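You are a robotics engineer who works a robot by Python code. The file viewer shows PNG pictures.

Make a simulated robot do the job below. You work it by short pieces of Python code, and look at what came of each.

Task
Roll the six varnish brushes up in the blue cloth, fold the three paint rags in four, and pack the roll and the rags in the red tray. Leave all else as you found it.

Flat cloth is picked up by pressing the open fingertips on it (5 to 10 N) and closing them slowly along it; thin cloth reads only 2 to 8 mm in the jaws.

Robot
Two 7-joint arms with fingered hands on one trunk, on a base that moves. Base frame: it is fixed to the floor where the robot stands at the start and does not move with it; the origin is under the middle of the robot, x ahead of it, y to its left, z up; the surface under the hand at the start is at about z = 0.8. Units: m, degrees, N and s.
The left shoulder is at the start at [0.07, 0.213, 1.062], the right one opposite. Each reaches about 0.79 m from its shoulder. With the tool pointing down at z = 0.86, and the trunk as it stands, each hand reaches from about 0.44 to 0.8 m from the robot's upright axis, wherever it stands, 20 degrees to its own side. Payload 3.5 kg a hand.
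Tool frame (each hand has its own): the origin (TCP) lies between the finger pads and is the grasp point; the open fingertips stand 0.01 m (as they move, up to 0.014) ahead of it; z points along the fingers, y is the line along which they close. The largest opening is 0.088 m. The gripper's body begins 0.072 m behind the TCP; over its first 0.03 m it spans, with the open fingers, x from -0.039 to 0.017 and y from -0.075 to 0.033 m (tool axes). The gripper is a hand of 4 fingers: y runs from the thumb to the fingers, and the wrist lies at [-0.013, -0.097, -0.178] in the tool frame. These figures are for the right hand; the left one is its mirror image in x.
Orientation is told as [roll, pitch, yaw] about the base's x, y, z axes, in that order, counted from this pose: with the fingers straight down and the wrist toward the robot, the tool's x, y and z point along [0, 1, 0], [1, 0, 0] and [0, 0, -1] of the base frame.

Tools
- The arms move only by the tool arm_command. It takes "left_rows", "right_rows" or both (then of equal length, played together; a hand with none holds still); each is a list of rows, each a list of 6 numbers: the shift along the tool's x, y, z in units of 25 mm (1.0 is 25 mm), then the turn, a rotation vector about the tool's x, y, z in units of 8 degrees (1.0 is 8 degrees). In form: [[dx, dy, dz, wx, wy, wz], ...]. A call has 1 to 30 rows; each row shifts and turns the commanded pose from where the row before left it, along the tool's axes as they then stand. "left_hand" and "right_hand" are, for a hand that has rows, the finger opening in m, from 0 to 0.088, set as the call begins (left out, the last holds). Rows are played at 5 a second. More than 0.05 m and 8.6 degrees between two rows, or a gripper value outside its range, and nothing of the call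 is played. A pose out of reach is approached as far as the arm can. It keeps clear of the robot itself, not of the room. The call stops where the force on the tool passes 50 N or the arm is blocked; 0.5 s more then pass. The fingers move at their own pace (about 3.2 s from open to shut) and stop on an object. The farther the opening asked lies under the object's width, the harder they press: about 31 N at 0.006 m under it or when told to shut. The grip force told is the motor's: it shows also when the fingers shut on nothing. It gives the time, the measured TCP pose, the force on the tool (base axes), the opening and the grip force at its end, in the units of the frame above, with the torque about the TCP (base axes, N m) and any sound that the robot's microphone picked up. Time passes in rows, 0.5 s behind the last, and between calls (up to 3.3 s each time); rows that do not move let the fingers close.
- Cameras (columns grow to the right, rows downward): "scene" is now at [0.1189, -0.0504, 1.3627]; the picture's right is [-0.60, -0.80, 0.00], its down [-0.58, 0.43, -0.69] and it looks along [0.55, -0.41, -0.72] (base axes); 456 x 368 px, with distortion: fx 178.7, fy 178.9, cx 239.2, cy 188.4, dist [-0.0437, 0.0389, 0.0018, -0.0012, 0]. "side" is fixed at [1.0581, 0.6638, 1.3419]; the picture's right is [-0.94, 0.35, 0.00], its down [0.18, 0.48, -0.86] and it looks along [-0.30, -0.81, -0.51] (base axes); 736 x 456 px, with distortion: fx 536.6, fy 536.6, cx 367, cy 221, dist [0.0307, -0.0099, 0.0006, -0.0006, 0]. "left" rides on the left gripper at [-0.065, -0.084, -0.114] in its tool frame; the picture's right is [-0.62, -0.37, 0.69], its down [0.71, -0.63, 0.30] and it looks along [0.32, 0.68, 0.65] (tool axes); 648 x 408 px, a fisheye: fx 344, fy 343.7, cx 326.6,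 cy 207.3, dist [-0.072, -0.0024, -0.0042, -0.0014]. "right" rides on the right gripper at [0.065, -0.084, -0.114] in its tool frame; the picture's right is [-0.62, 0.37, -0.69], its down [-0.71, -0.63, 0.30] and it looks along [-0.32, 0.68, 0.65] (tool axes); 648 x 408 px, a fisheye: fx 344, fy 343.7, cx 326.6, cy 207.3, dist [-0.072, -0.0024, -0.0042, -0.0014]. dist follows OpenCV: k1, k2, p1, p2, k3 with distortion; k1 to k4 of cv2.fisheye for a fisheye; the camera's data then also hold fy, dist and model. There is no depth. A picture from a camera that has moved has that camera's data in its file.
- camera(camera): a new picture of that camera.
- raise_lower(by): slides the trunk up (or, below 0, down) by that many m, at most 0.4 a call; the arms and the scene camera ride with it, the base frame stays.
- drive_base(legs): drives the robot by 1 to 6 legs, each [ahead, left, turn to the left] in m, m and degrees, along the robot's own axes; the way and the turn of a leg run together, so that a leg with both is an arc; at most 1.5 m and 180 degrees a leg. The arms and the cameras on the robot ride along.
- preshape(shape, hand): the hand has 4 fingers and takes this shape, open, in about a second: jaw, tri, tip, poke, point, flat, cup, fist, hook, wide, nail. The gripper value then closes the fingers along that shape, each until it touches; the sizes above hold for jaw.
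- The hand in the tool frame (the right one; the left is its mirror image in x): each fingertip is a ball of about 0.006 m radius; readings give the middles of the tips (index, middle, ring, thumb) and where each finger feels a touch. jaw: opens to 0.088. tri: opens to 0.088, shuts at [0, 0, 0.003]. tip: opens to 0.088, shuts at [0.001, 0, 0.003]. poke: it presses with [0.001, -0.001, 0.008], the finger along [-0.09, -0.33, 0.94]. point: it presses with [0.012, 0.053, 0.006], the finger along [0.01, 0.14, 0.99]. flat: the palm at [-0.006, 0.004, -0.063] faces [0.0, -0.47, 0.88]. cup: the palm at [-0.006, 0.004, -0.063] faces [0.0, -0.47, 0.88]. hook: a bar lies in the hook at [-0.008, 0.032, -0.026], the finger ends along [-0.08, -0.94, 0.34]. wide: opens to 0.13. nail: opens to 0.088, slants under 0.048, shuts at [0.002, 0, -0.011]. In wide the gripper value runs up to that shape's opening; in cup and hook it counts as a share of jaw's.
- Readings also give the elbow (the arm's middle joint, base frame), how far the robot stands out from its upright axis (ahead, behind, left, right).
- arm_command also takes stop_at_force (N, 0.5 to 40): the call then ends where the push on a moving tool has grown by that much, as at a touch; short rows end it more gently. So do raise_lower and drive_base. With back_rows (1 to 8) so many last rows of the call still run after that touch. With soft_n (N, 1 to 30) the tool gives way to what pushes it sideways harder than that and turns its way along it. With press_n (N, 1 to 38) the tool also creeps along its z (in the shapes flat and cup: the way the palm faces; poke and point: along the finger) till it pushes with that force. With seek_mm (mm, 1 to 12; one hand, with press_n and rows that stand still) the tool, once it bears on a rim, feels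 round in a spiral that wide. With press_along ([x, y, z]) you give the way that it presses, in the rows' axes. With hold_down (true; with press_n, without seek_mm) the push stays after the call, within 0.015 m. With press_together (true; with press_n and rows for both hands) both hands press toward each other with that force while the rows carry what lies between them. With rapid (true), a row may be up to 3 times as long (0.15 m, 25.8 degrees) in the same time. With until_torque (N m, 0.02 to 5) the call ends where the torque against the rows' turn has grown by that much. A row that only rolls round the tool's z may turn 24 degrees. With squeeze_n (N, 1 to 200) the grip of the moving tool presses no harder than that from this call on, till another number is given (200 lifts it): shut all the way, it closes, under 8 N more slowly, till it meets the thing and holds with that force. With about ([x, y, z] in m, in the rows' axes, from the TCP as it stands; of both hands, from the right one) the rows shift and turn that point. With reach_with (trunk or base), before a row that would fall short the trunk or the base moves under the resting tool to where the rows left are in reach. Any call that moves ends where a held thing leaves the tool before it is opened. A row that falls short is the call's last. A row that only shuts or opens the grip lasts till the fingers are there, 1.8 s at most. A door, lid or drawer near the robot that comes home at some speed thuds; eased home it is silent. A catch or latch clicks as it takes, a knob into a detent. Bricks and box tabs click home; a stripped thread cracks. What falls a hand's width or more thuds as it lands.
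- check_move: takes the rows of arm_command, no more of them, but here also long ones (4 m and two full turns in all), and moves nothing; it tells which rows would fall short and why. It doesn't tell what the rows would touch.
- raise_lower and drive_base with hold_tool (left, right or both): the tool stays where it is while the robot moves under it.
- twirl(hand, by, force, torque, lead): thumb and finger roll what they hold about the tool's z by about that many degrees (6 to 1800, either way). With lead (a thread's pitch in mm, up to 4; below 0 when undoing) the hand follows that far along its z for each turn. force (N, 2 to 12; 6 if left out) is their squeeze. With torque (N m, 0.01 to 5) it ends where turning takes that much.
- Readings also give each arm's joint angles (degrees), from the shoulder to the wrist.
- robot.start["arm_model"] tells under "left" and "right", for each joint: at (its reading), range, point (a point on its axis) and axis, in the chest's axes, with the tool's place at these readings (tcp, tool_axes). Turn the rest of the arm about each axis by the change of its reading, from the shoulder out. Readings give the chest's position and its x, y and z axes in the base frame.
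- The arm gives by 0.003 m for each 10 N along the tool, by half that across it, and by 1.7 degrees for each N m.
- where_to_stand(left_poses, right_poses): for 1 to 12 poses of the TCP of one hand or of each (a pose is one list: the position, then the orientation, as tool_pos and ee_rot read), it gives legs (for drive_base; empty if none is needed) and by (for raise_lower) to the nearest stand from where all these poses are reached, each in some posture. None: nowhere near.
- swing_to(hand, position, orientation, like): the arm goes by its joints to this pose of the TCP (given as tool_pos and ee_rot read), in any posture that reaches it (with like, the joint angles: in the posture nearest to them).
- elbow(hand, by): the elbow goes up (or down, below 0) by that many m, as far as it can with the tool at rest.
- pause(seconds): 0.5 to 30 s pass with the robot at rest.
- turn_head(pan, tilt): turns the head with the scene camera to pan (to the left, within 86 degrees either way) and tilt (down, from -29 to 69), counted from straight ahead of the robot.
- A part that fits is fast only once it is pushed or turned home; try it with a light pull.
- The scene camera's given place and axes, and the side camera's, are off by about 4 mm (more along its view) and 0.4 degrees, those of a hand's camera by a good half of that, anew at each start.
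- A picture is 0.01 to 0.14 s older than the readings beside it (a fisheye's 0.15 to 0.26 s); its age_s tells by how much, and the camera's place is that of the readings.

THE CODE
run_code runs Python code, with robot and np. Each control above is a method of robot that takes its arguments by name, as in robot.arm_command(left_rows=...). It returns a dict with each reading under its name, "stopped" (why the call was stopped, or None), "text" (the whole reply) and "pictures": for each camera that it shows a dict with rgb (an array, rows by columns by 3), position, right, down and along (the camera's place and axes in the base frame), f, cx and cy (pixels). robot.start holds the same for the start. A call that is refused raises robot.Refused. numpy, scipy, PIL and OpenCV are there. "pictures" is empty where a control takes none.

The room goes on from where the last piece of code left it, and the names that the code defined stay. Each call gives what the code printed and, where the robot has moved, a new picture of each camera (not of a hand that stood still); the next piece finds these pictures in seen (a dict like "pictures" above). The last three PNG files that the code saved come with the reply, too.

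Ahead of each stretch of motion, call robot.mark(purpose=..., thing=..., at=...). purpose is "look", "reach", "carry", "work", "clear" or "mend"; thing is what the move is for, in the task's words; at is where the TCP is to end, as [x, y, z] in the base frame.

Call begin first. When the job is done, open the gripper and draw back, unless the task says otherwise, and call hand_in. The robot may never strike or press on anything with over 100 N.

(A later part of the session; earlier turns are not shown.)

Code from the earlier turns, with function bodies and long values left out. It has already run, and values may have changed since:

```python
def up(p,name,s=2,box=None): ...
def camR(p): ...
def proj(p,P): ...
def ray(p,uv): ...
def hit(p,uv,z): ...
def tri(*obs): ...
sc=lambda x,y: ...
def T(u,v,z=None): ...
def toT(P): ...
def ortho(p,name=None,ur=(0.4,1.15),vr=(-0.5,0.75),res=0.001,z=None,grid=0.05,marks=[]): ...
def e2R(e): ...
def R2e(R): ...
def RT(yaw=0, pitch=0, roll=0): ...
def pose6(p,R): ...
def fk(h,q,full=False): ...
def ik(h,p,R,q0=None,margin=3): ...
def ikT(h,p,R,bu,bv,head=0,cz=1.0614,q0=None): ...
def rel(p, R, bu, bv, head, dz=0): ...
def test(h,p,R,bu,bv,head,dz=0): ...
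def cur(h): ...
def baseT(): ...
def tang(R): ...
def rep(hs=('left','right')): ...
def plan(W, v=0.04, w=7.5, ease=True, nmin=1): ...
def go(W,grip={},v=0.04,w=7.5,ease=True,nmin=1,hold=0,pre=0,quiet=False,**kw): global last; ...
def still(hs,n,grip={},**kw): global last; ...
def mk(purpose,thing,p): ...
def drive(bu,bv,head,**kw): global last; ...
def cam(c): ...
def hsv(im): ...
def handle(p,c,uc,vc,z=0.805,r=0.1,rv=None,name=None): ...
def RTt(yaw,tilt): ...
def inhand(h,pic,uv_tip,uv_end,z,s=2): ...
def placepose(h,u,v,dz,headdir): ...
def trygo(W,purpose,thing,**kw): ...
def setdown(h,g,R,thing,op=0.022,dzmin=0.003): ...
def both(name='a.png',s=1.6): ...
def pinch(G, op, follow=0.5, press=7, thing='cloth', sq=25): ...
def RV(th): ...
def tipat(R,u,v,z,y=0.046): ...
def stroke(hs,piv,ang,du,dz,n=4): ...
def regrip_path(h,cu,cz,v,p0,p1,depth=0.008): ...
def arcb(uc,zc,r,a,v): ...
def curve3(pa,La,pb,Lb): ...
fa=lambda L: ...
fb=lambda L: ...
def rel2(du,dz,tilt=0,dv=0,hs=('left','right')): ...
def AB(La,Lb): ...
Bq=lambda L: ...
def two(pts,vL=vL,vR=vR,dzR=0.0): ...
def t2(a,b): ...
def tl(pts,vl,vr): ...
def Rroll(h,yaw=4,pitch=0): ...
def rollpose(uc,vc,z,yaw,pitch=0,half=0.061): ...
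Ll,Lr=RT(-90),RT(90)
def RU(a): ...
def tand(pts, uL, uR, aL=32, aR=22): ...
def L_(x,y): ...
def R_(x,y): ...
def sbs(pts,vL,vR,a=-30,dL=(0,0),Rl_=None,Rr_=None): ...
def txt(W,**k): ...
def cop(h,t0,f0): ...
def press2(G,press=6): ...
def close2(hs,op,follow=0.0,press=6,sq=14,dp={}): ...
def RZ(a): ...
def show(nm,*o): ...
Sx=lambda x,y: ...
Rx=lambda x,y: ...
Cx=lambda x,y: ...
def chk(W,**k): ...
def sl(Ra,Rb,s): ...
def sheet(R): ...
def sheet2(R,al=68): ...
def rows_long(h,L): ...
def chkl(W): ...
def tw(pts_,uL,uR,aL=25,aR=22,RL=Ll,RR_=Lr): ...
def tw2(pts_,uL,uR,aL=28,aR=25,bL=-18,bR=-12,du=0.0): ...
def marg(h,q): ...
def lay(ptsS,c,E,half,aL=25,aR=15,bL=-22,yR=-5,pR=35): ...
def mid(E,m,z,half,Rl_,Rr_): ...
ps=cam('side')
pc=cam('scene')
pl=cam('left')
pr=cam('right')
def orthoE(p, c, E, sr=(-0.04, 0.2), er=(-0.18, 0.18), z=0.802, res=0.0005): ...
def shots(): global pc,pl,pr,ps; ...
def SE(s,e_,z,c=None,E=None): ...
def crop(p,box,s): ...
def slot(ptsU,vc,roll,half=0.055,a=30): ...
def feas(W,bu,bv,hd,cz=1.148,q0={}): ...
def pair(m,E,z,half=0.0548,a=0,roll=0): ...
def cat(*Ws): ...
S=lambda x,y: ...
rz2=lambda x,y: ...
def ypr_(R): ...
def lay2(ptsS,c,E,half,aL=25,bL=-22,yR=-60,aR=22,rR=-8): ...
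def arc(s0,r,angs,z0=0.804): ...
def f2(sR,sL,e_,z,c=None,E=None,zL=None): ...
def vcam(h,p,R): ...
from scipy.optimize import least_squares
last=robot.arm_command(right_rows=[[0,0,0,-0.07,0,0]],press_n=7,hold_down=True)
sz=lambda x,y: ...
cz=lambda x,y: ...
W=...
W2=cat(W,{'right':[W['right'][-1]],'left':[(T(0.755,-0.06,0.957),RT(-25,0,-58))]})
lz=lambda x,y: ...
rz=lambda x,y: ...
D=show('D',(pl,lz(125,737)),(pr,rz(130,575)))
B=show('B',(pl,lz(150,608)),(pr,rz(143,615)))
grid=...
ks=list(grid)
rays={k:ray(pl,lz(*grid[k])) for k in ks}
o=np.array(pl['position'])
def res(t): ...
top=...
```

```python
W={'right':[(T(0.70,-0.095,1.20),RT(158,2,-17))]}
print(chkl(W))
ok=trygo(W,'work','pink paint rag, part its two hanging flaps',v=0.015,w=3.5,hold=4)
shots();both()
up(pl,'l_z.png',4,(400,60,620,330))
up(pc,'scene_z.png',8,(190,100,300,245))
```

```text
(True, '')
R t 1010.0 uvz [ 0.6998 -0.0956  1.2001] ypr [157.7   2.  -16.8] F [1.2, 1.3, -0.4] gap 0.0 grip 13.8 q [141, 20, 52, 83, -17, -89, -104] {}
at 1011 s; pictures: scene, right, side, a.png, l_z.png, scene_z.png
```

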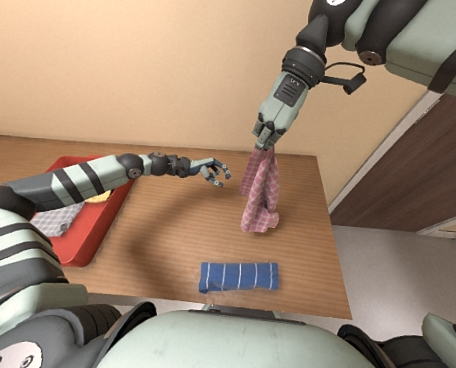

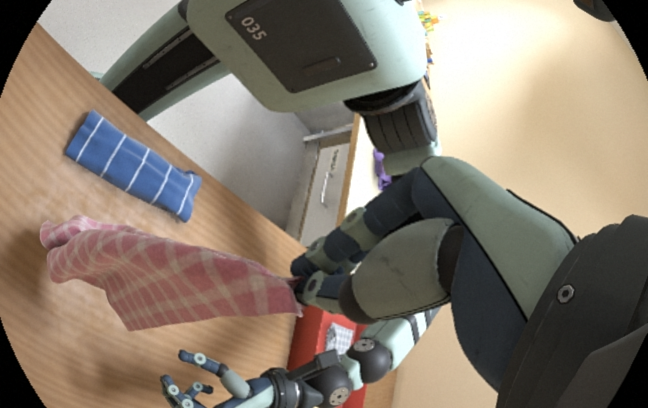

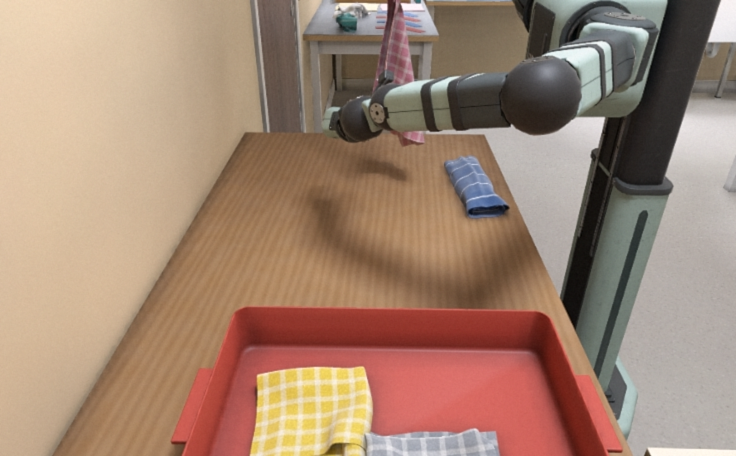

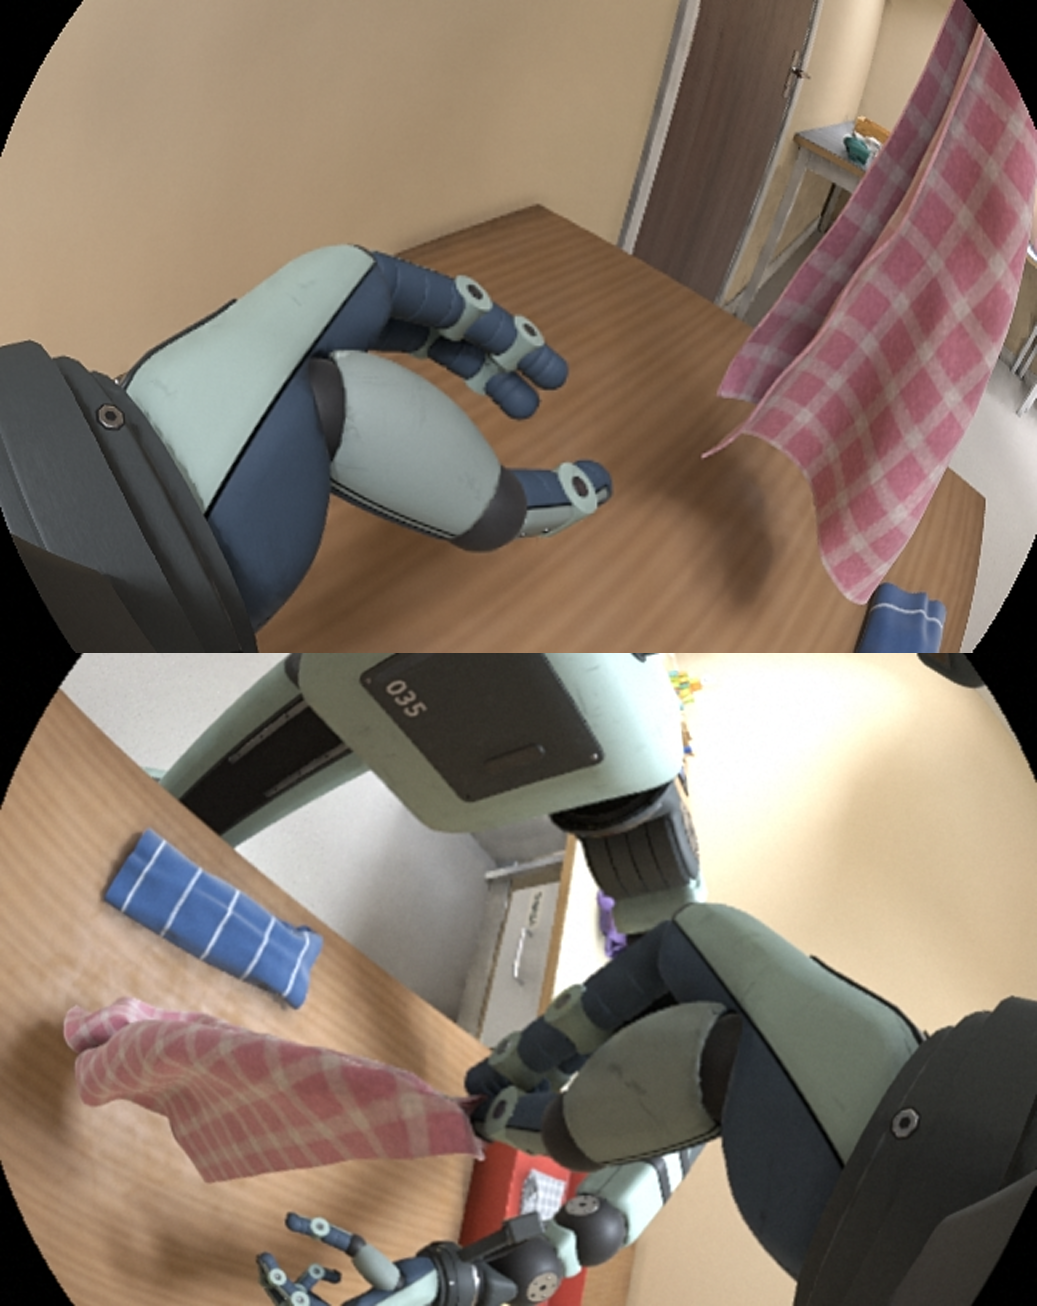

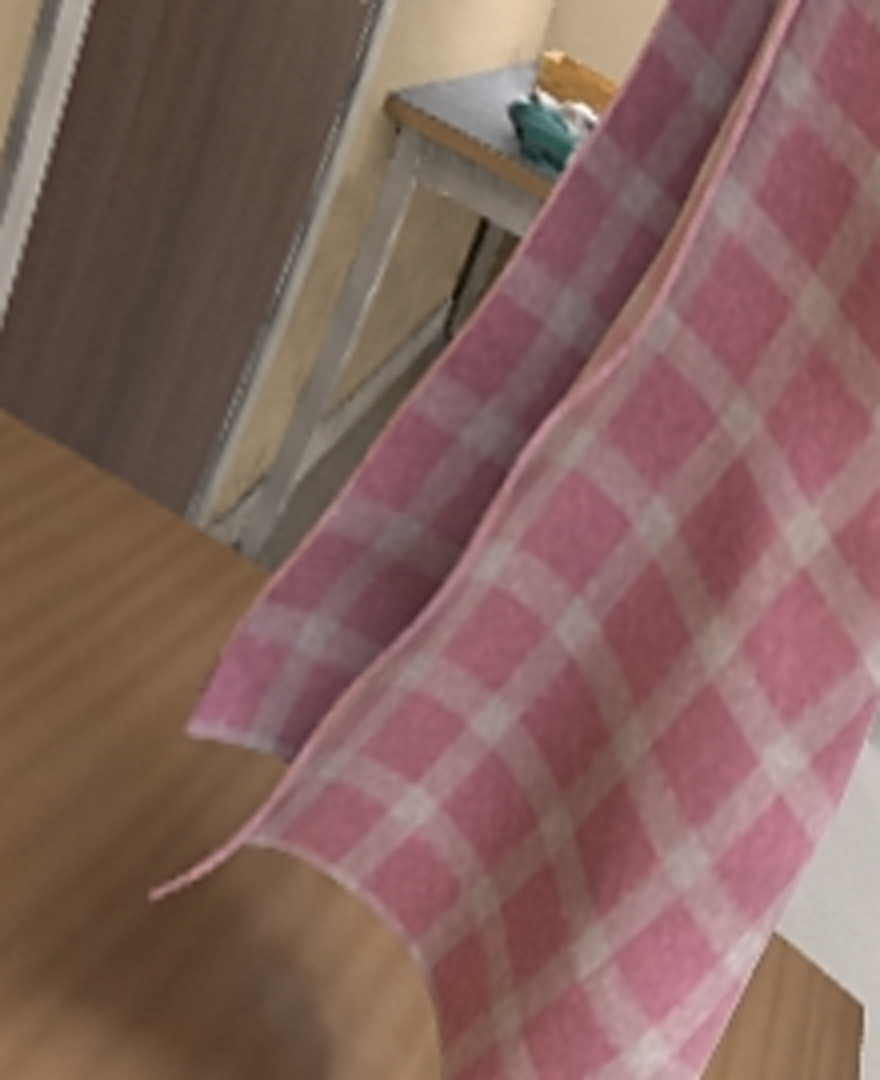

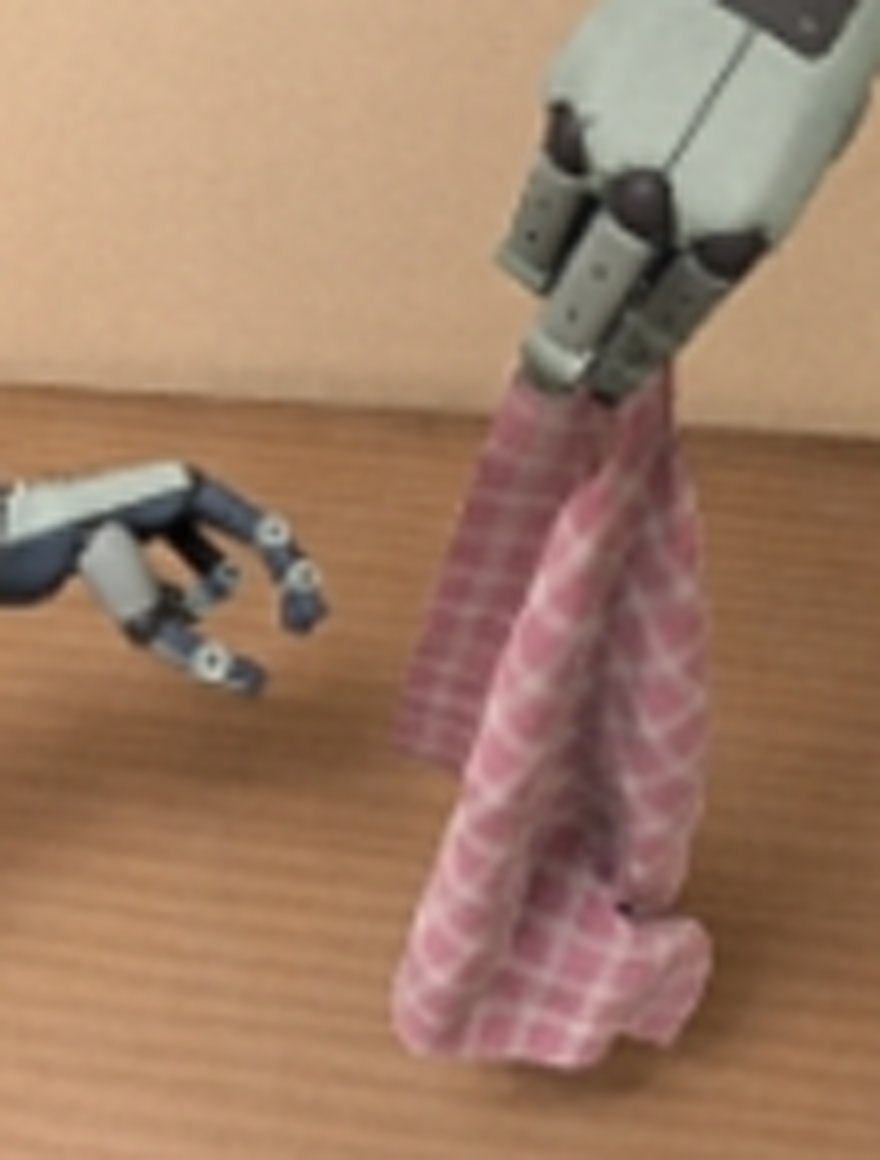

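```python
lz=lambda x,y:(400+x/4,60+y/4);cz=lambda x,y:(190+x/8,100+y/8)
D=show('D',(pl,lz(150,897)),(pc,cz(388,745)))
B=show('B',(pl,lz(188,733)),(pr,R_(207,1183)))
top=curve3(pl,[lz(*q) for q in [(150,897),(210,865),(260,815),(330,710),(430,605),(520,455),(640,330)]],pc,[cz(*q) for q in [(388,745),(410,675),(440,575),(475,475),(515,385)]]);print(top.round(4))
bot=curve3(pl,[lz(*q) for q in [(200,872),(250,843),(300,855),(350,888)]],pc,[cz(*q) for q in [(388,745),(420,757),(460,775),(500,795)]]);print(bot.round(4))
grid={(0,0):(330,770),(1,0):(415,672),(2,0):(492,562),(3,0):(580,445),(0,1):(412,808),(1,1):(493,718),(2,1):(577,622),(3,1):(655,520),(0,2):(482,895),(1,2):(556,820),(2,2):(630,735)}
ks=list(grid);rays={k:ray(pl,lz(*grid[k])) for k in ks};o=np.array(pl['position'])
r=least_squares(res,[0.17+0.012*k[1]-0.01*k[0] for k in ks]);print('cost',r.cost)
for i,k in enumerate(ks): print(k,toT(o+r.x[i]*rays[k]).round(4))
grid={(0,0):(315,635),(1,0):(400,535),(2,0):(478,432),(3,0):(565,315)}
print('cam',toT(o))
```

```text
D [ 0.7503 -0.0413  0.9432] [0.0005 0.0005]
B [ 0.7592 -0.0525  0.9635] [0.0002 0.0002]
[[ 0.7503 -0.0413  0.9432  0.0005]
 [ 0.7456 -0.0424  0.9544  0.    ]
 [ 0.7437 -0.044   0.9658  0.0005]
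 [ 0.7431 -0.0471  0.9843  0.0006]
 [ 0.7384 -0.0497  1.0039  0.0005]
 [ 0.7372 -0.0532  1.0262  0.0008]
 [ 0.7298 -0.0555  1.0472  0.0003]]
[[ 0.7485 -0.07    0.9275  0.    ]
 [ 0.7431 -0.072   0.9366  0.0009]
 [ 0.7355 -0.0425  0.965   0.0001]
 [ 0.7295 -0.0415  0.9688  0.0033]]
cost 7.206421661297756e-06
(0, 0) [ 0.7389 -0.0713  0.9589]
(1, 0) [ 0.7353 -0.0759  0.9792]
(2, 0) [ 0.7332 -0.08    0.9995]
(3, 0) [ 0.7294 -0.0844  1.0208]
(0, 1) [ 0.7234 -0.0844  0.9528]
(1, 1) [ 0.7199 -0.0882  0.9733]
(2, 1) [ 0.716  -0.0907  0.9944]
(3, 1) [ 0.7127 -0.0941  1.0145]
(0, 2) [ 0.7046 -0.0797  0.9501]
(1, 2) [ 0.7024 -0.0775  0.9712]
(2, 2) [ 0.7008 -0.0757  0.9915]
cam [0.7351 0.104  1.0827]
at 1011 s; pictures: none, as the robot has not moved
```

```python
RD=RT(-3,0,-70)
W={'left':[(T(0.755,-0.004,0.958),RT(-10,0,-66)),(T(0.7435,-0.024,0.953),RD)]}
print(chkl(cat(W,{'left':[(T(0.738,-0.055,0.956),RD)]})))
ok=trygo(W,'reach','pink paint rag, second corner',grip={'left':0.017},v=0.009,w=5)
shots();both()
up(pl,'l_z.png',5,(290,170,500,380))
up(pc,'scene_z.png',12,(205,150,285,225))
print(last['left_fingertips'])
```

```text
(True, '')
L t 1012.8 uvz [ 0.7434 -0.0243  0.9534] ypr [ -2.6  -0.2 -70. ] F [-1.3, 2.2, -1.8] gap 0.0172 grip 0.1 q [79, 65, 70, 127, -9, 10, -32] {}
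[[-0.0069, 0.0145, 0.0022], [0.0074, 0.0139, 0.003], [0.0209, -0.0059, -0.047], [0.0004, -0.0163, 0.0031]]
at 1013 s; pictures: scene, left, side, a.png, l_z.png, scene_z.png
```

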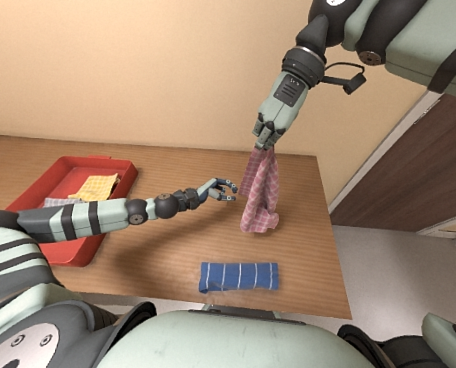

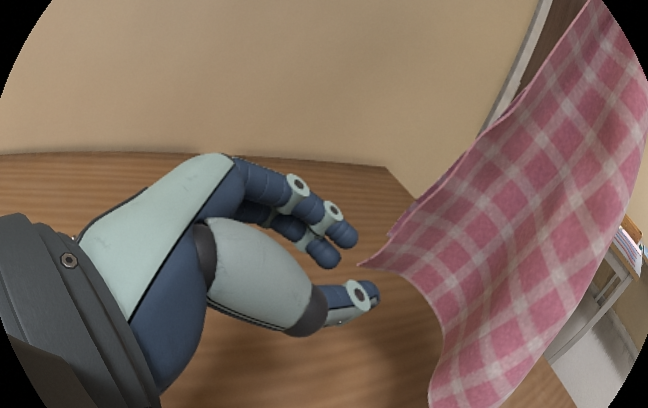

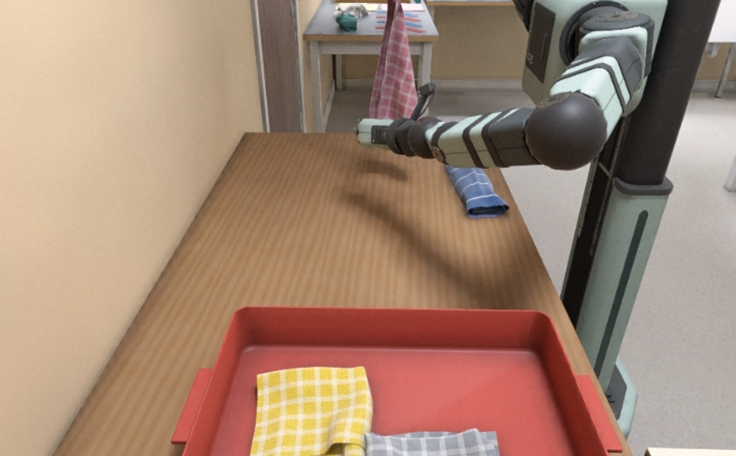

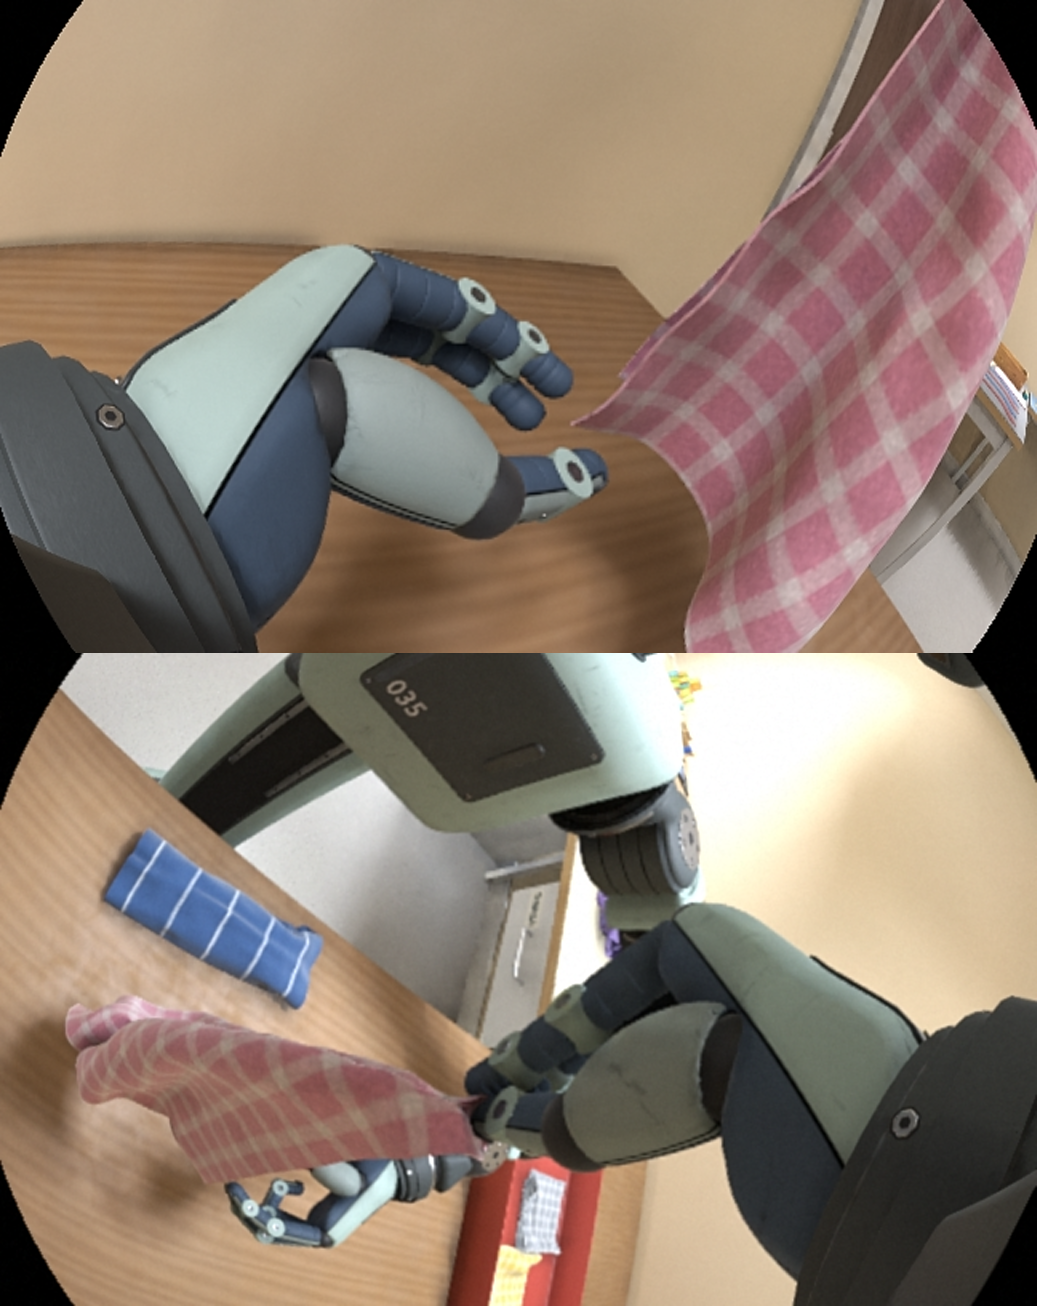

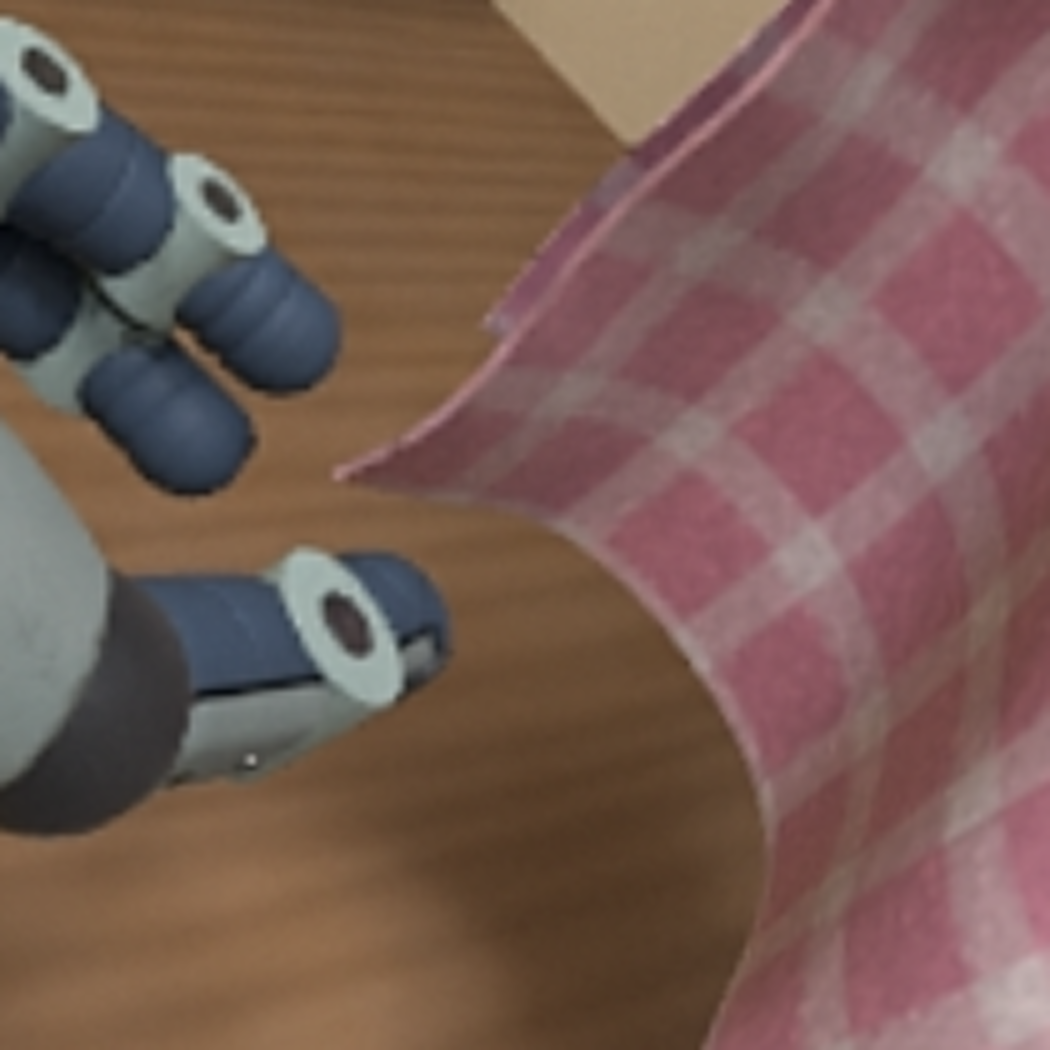

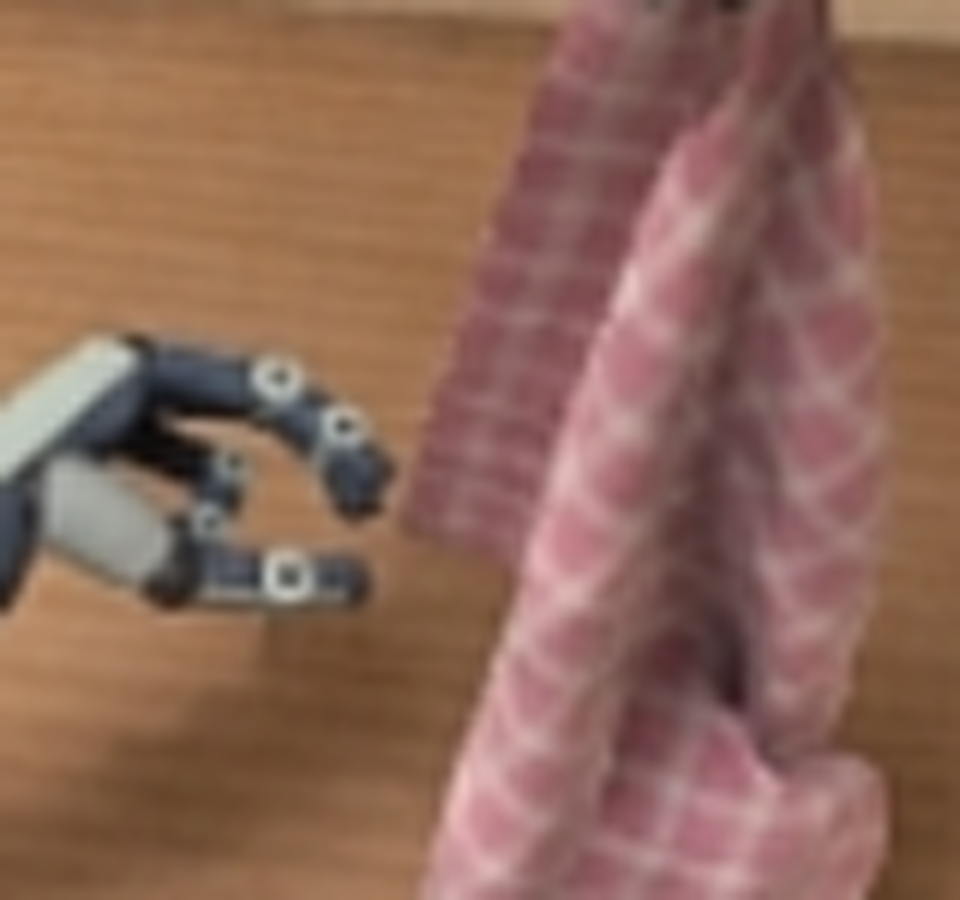

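```python
lz=lambda x,y:(290+x/5,170+y/5);cz=lambda x,y:(205+x/12,150+y/12)
p,R=cur('left')
tl=lambda X:(R.T@(X-p)).round(4)
ft=np.array(last['left_fingertips'])
for f in ft: print('tip',f,((np.ravel(proj(pl,p+R@f))-[290,170])*5).round(),((np.ravel(proj(pc,p+R@f))-[205,150])*12).round())
D=show('D',(pl,lz(333,475)),(pc,cz(397,527)));print(tl(D))
B=show('B',(pl,lz(483,325)),(pr,R_(207,1183)));print(tl(B))
for nm,a,b in (('e1',(468,385),(415,470)),('x00',(557,405),(467,500)),('x10',(715,255),(487,420)),('b1',(470,497),(455,548))):
    X=show(nm,(pl,lz(*a)),(pc,cz(*b)));print(tl(X))
```

```text
tip [-0.0069  0.0145  0.0022] [270. 337.] [361. 457.]
tip [0.0074 0.0139 0.003 ] [185. 442.] [347. 486.]
tip [ 0.0209 -0.0059 -0.047 ] [-279.  603.] [147. 515.]
tip [ 0.0004 -0.0163  0.0031] [365. 638.] [339. 566.]
D [ 0.7486 -0.0397  0.9446] [0.0026 0.0026]
[0.0031 0.0059 0.0173]
B [ 0.7573 -0.053   0.9618] [0.0019 0.0019]
[-0.0175  0.0151  0.0235]
e1 [ 0.7488 -0.045   0.9635] [0.0025 0.0025]
[-0.0165  0.0062  0.0157]
x00 [ 0.7461 -0.059   0.959 ] [0.0002 0.0002]
[-0.017   0.0042  0.0305]
x10 [ 0.7481 -0.064   0.9842] [0.0056 0.0056]
[-0.0424  0.0063  0.0265]
b1 [ 0.7443 -0.0561  0.9432] [0.0028 0.0028]
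[-0.0013  0.0023  0.0333]
at 1013 s; pictures: none, as the robot has not moved
```

```python
p,R=cur('left')
W={'left':[(p+R@np.array(d),R) for d in ((-0.003,-0.002,0.015),(-0.006,-0.008,0.024),(-0.011,-0.008,0.0275))]}
ok=trygo(W,'reach','pink paint rag, second corner',v=0.005)
shots();both()
up(pl,'l_z.png',5,(270,150,480,360))
up(pr,'r_z.png',7,(80,280,220,380))
```

```text
L t 1014.6 uvz [ 0.734  -0.0537  0.9535] ypr [ -2.7  -0.2 -70. ] F [-0.5, 2.1, -1.8] gap 0.0172 grip 0.0 q [78, 60, 69, 129, -11, 16, -33] {}
at 1015 s; pictures: scene, left, side, a.png, l_z.png, r_z.png
```

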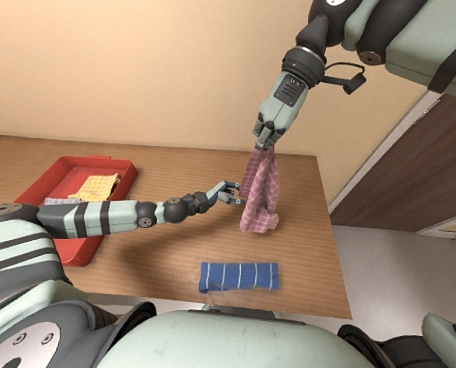

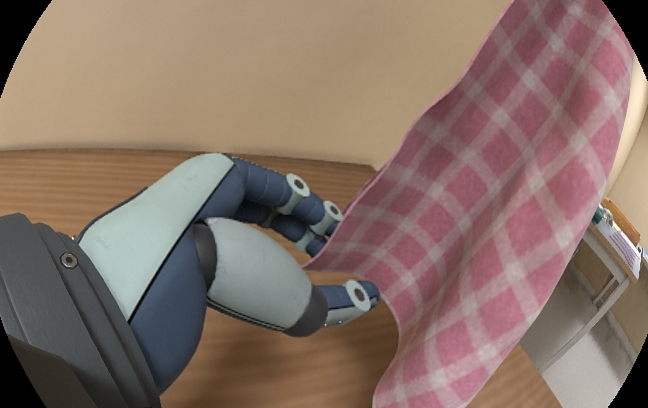

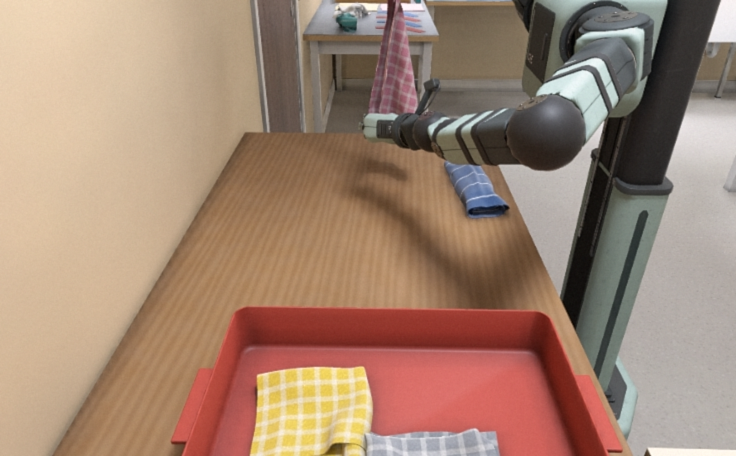

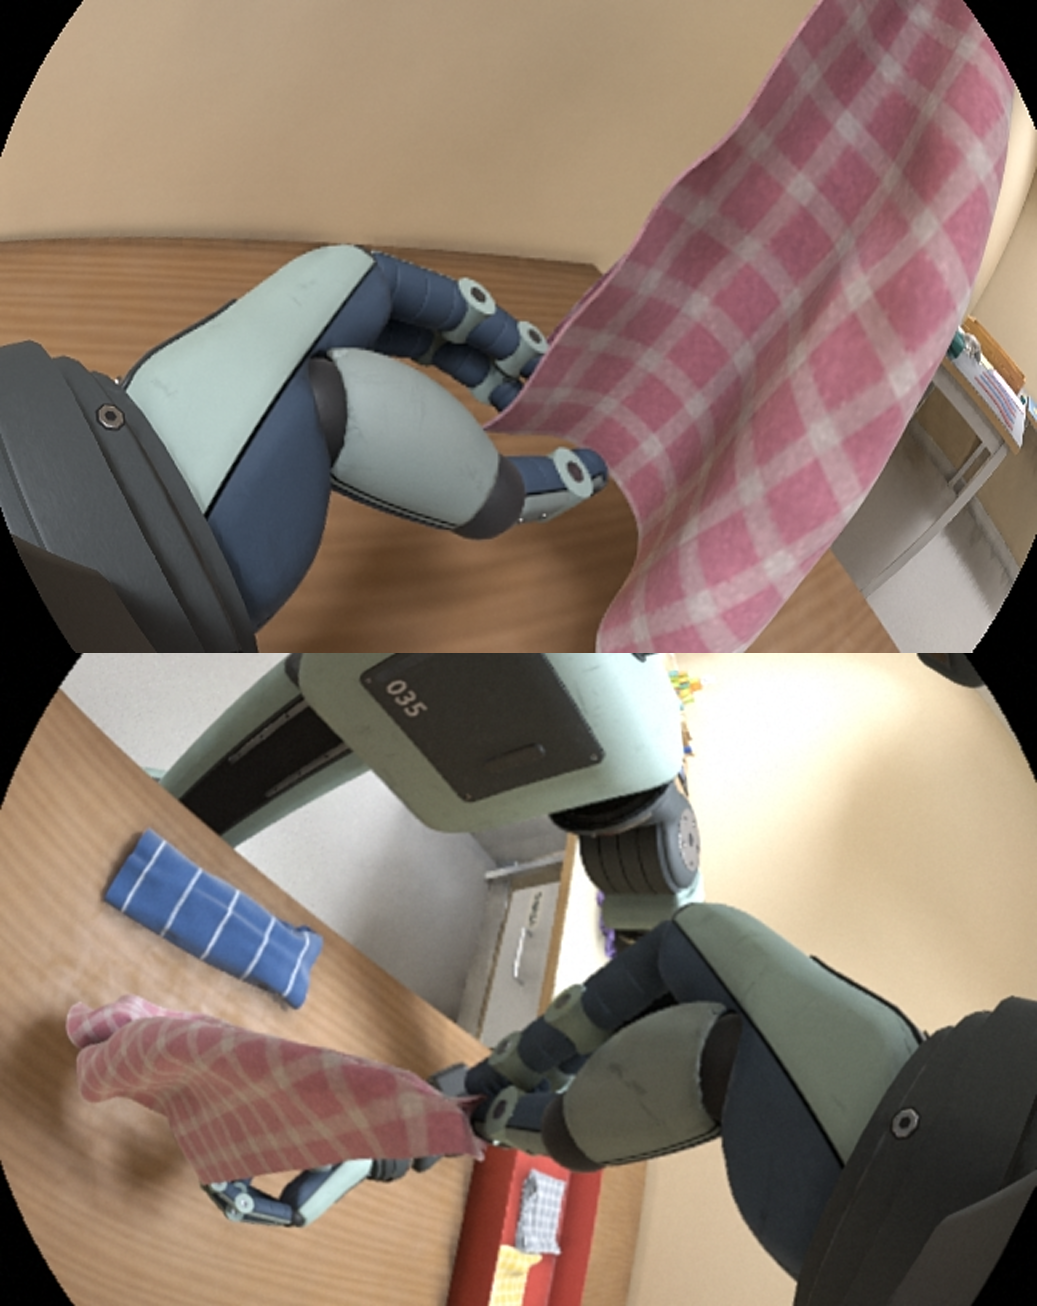

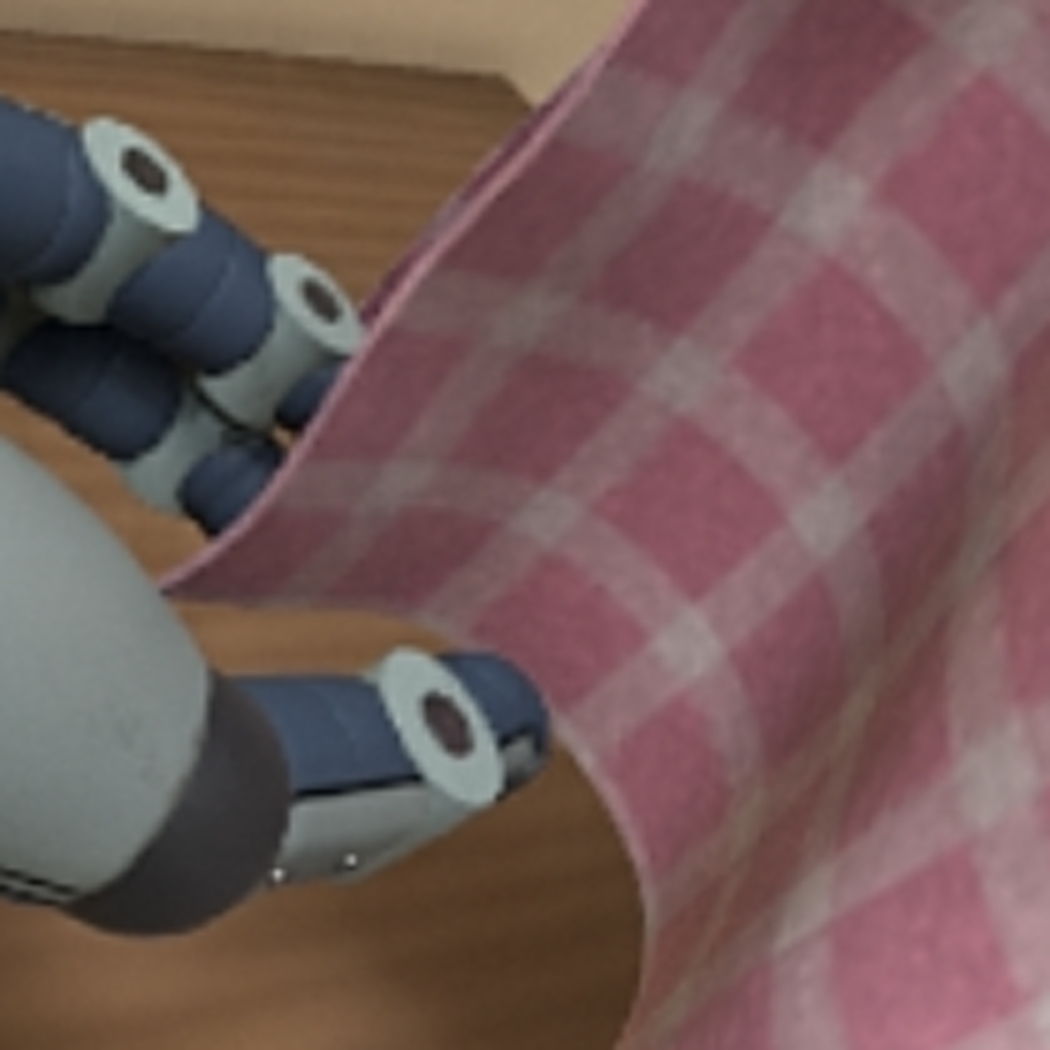

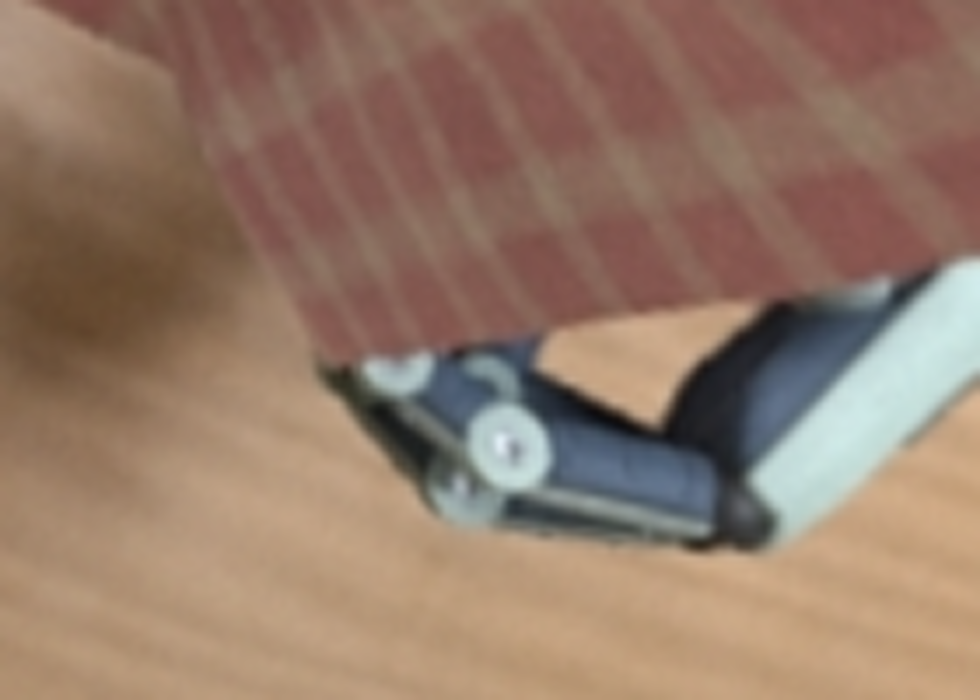

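```python
p,R=cur('left')
mk('reach','pink paint rag, second corner',p+R@np.array([-0.002,0.003,0.001]))
last=robot.arm_command(left_rows=[[-0.08,0.04,0.04,0,0,0],[0,0.04,0,0,0,0],[0,0.04,0,0,0,0]]+[[0.]*6]*3,left_hand=0.0,squeeze_n=14)
rep(['left']);print(last['left_fingertips'])
shots()
up(pl,'l_z.png',5,(270,150,480,360))
up(pr,'r_z.png',7,(80,280,220,380))
```

```text
L t 1016.3 uvz [ 0.7367 -0.0556  0.9559] ypr [ -2.7  -0.1 -70. ] F [-1.4, 2.1, -1.2] gap 0.0 grip 13.5 q [79, 60, 70, 128, -10, 16, -32] {}
[[-0.01, 0.0019, 0.0035], [0.0079, -0.0004, 0.0047], [0.0208, -0.0065, -0.05], [-0.0017, -0.0048, 0.0023]]
at 1017 s; pictures: scene, left, side, l_z.png, r_z.png
```

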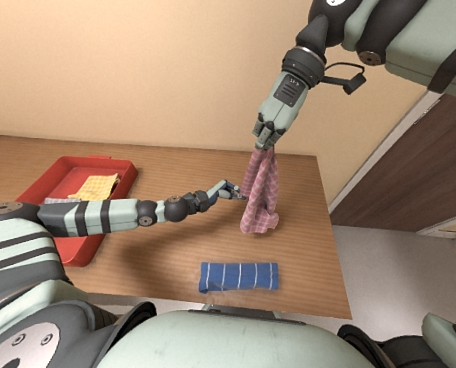

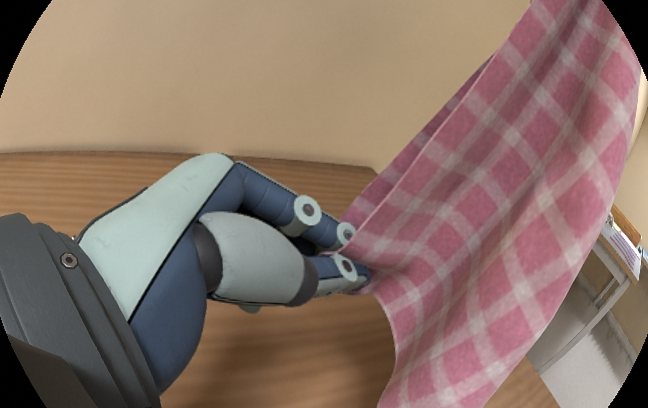

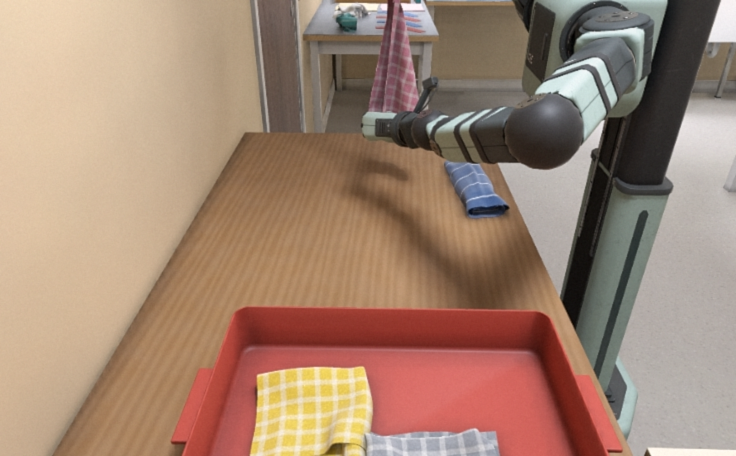

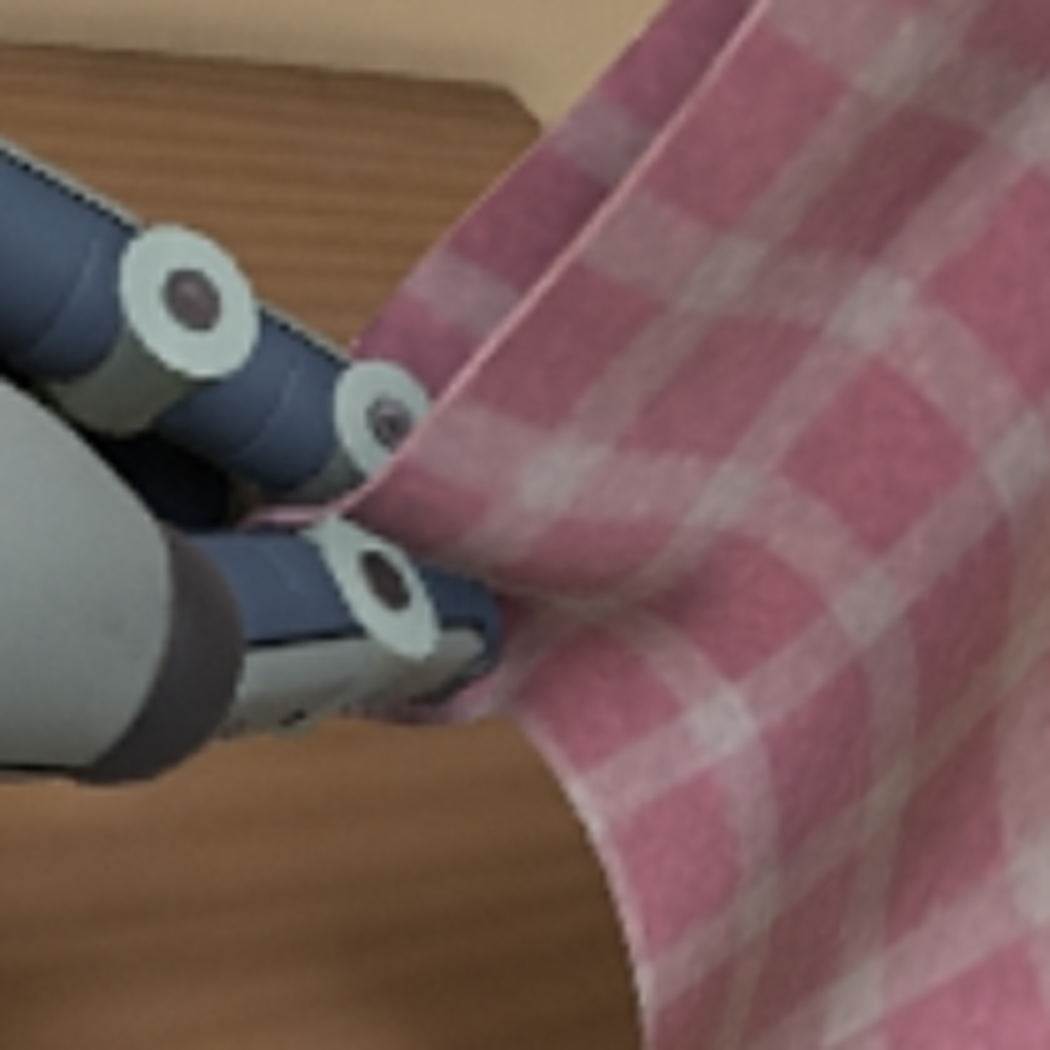

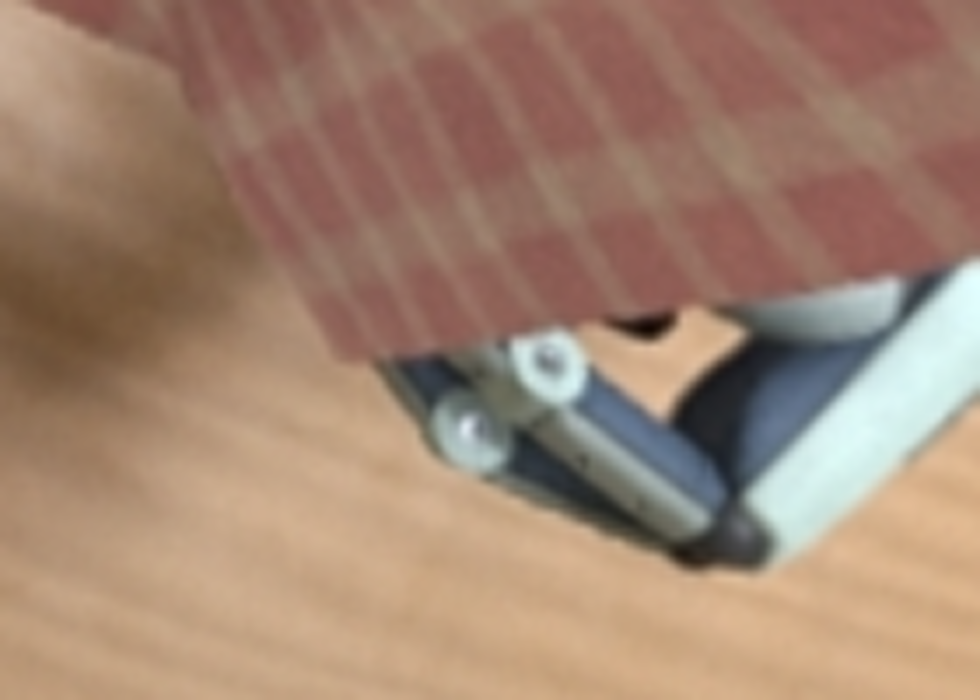

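```python
def lay3(ptsS,c,E,half,aL=25,bL=-22,yR=-5,pR=18,aR=-20):
    e=np.array([np.cos(np.radians(E)),np.sin(np.radians(E))]);n=np.array([-e[1],e[0]]);W={'left':[],'right':[]}
    for s,z,k in ptsS:
        m=np.array(c)+s*n
        W['left'].append((T(*(m+half*e),z),RZ(E)@RU(aL*k)@RV(bL)@Ll))
        W['right'].append((T(*(m-half*e),z),RZ(E)@RU(aR*(1-k))@RT(yR,pR)))
    return W
cG=(0.862,-0.085);EG=62
Wf=lay3([(-0.05,1.112,0)]+[(-0.035,1.076,0),(0.020,1.055,0),(0.078,1.022,0),(0.128,0.976,0),(0.155,0.935,0),(0.122,0.922,.3),(0.090,0.899,.6),(0.065,0.864,.9),(0.050,0.815,1)],cG,EG,0.116)
print(ypr_(Wf['right'][0][1]),ypr_(Wf['right'][-1][1]),toT(Wf['right'][0][0]),toT(Wf['left'][0][0]))
Ws={'right':[(T(0.735,-0.122,1.205),RT(128,5,-17)),(T(0.785,-0.162,1.185),RT(98,10,-18)),(T(0.830,-0.197,1.14),RT(72,15,-20))],
    'left':[(T(0.794,-0.020,1.001),RT(-12,0,-45)),(T(0.878,0.003,1.052),RT(-21,0,-18)),(T(0.938,0.002,1.092),RT(-26,0,8))]}
W=cat(Ws,Wf)
print([np.linalg.norm(a[0]-b[0]).round(3) for a,b in zip(W['left'],W['right'])][:5]);r=chkl(W);print(r)
if r[0]:
    ok=trygo(cat(Ws,{h:Wf[h][:1] for h in Wf}),'work','pink paint rag, spread it',v=0.021,w=6.5)
    shots();both()
    up(ps,'side_z.png',5,(250,20,420,240))
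    up(pc,'scene_z.png',8,(200,90,320,200))
```

```text
[-296.3   18.6  -21.1] [57. 18. -0.] [ 0.8517 -0.2109  1.112 ] [ 0.9606 -0.0061  1.112 ]
[np.float64(0.236), np.float64(0.231), np.float64(0.231), np.float64(0.232), np.float64(0.232)]
(False, 'right hand would fall short: row 8, 9 (row 8: joint 4 at its end (1 is at the shoulder); short by 0.032 m and 0.0 degrees; another posture of the arm reaches the last pose; with reach_with the robot l')
at 1017 s; pictures: scene, side
```

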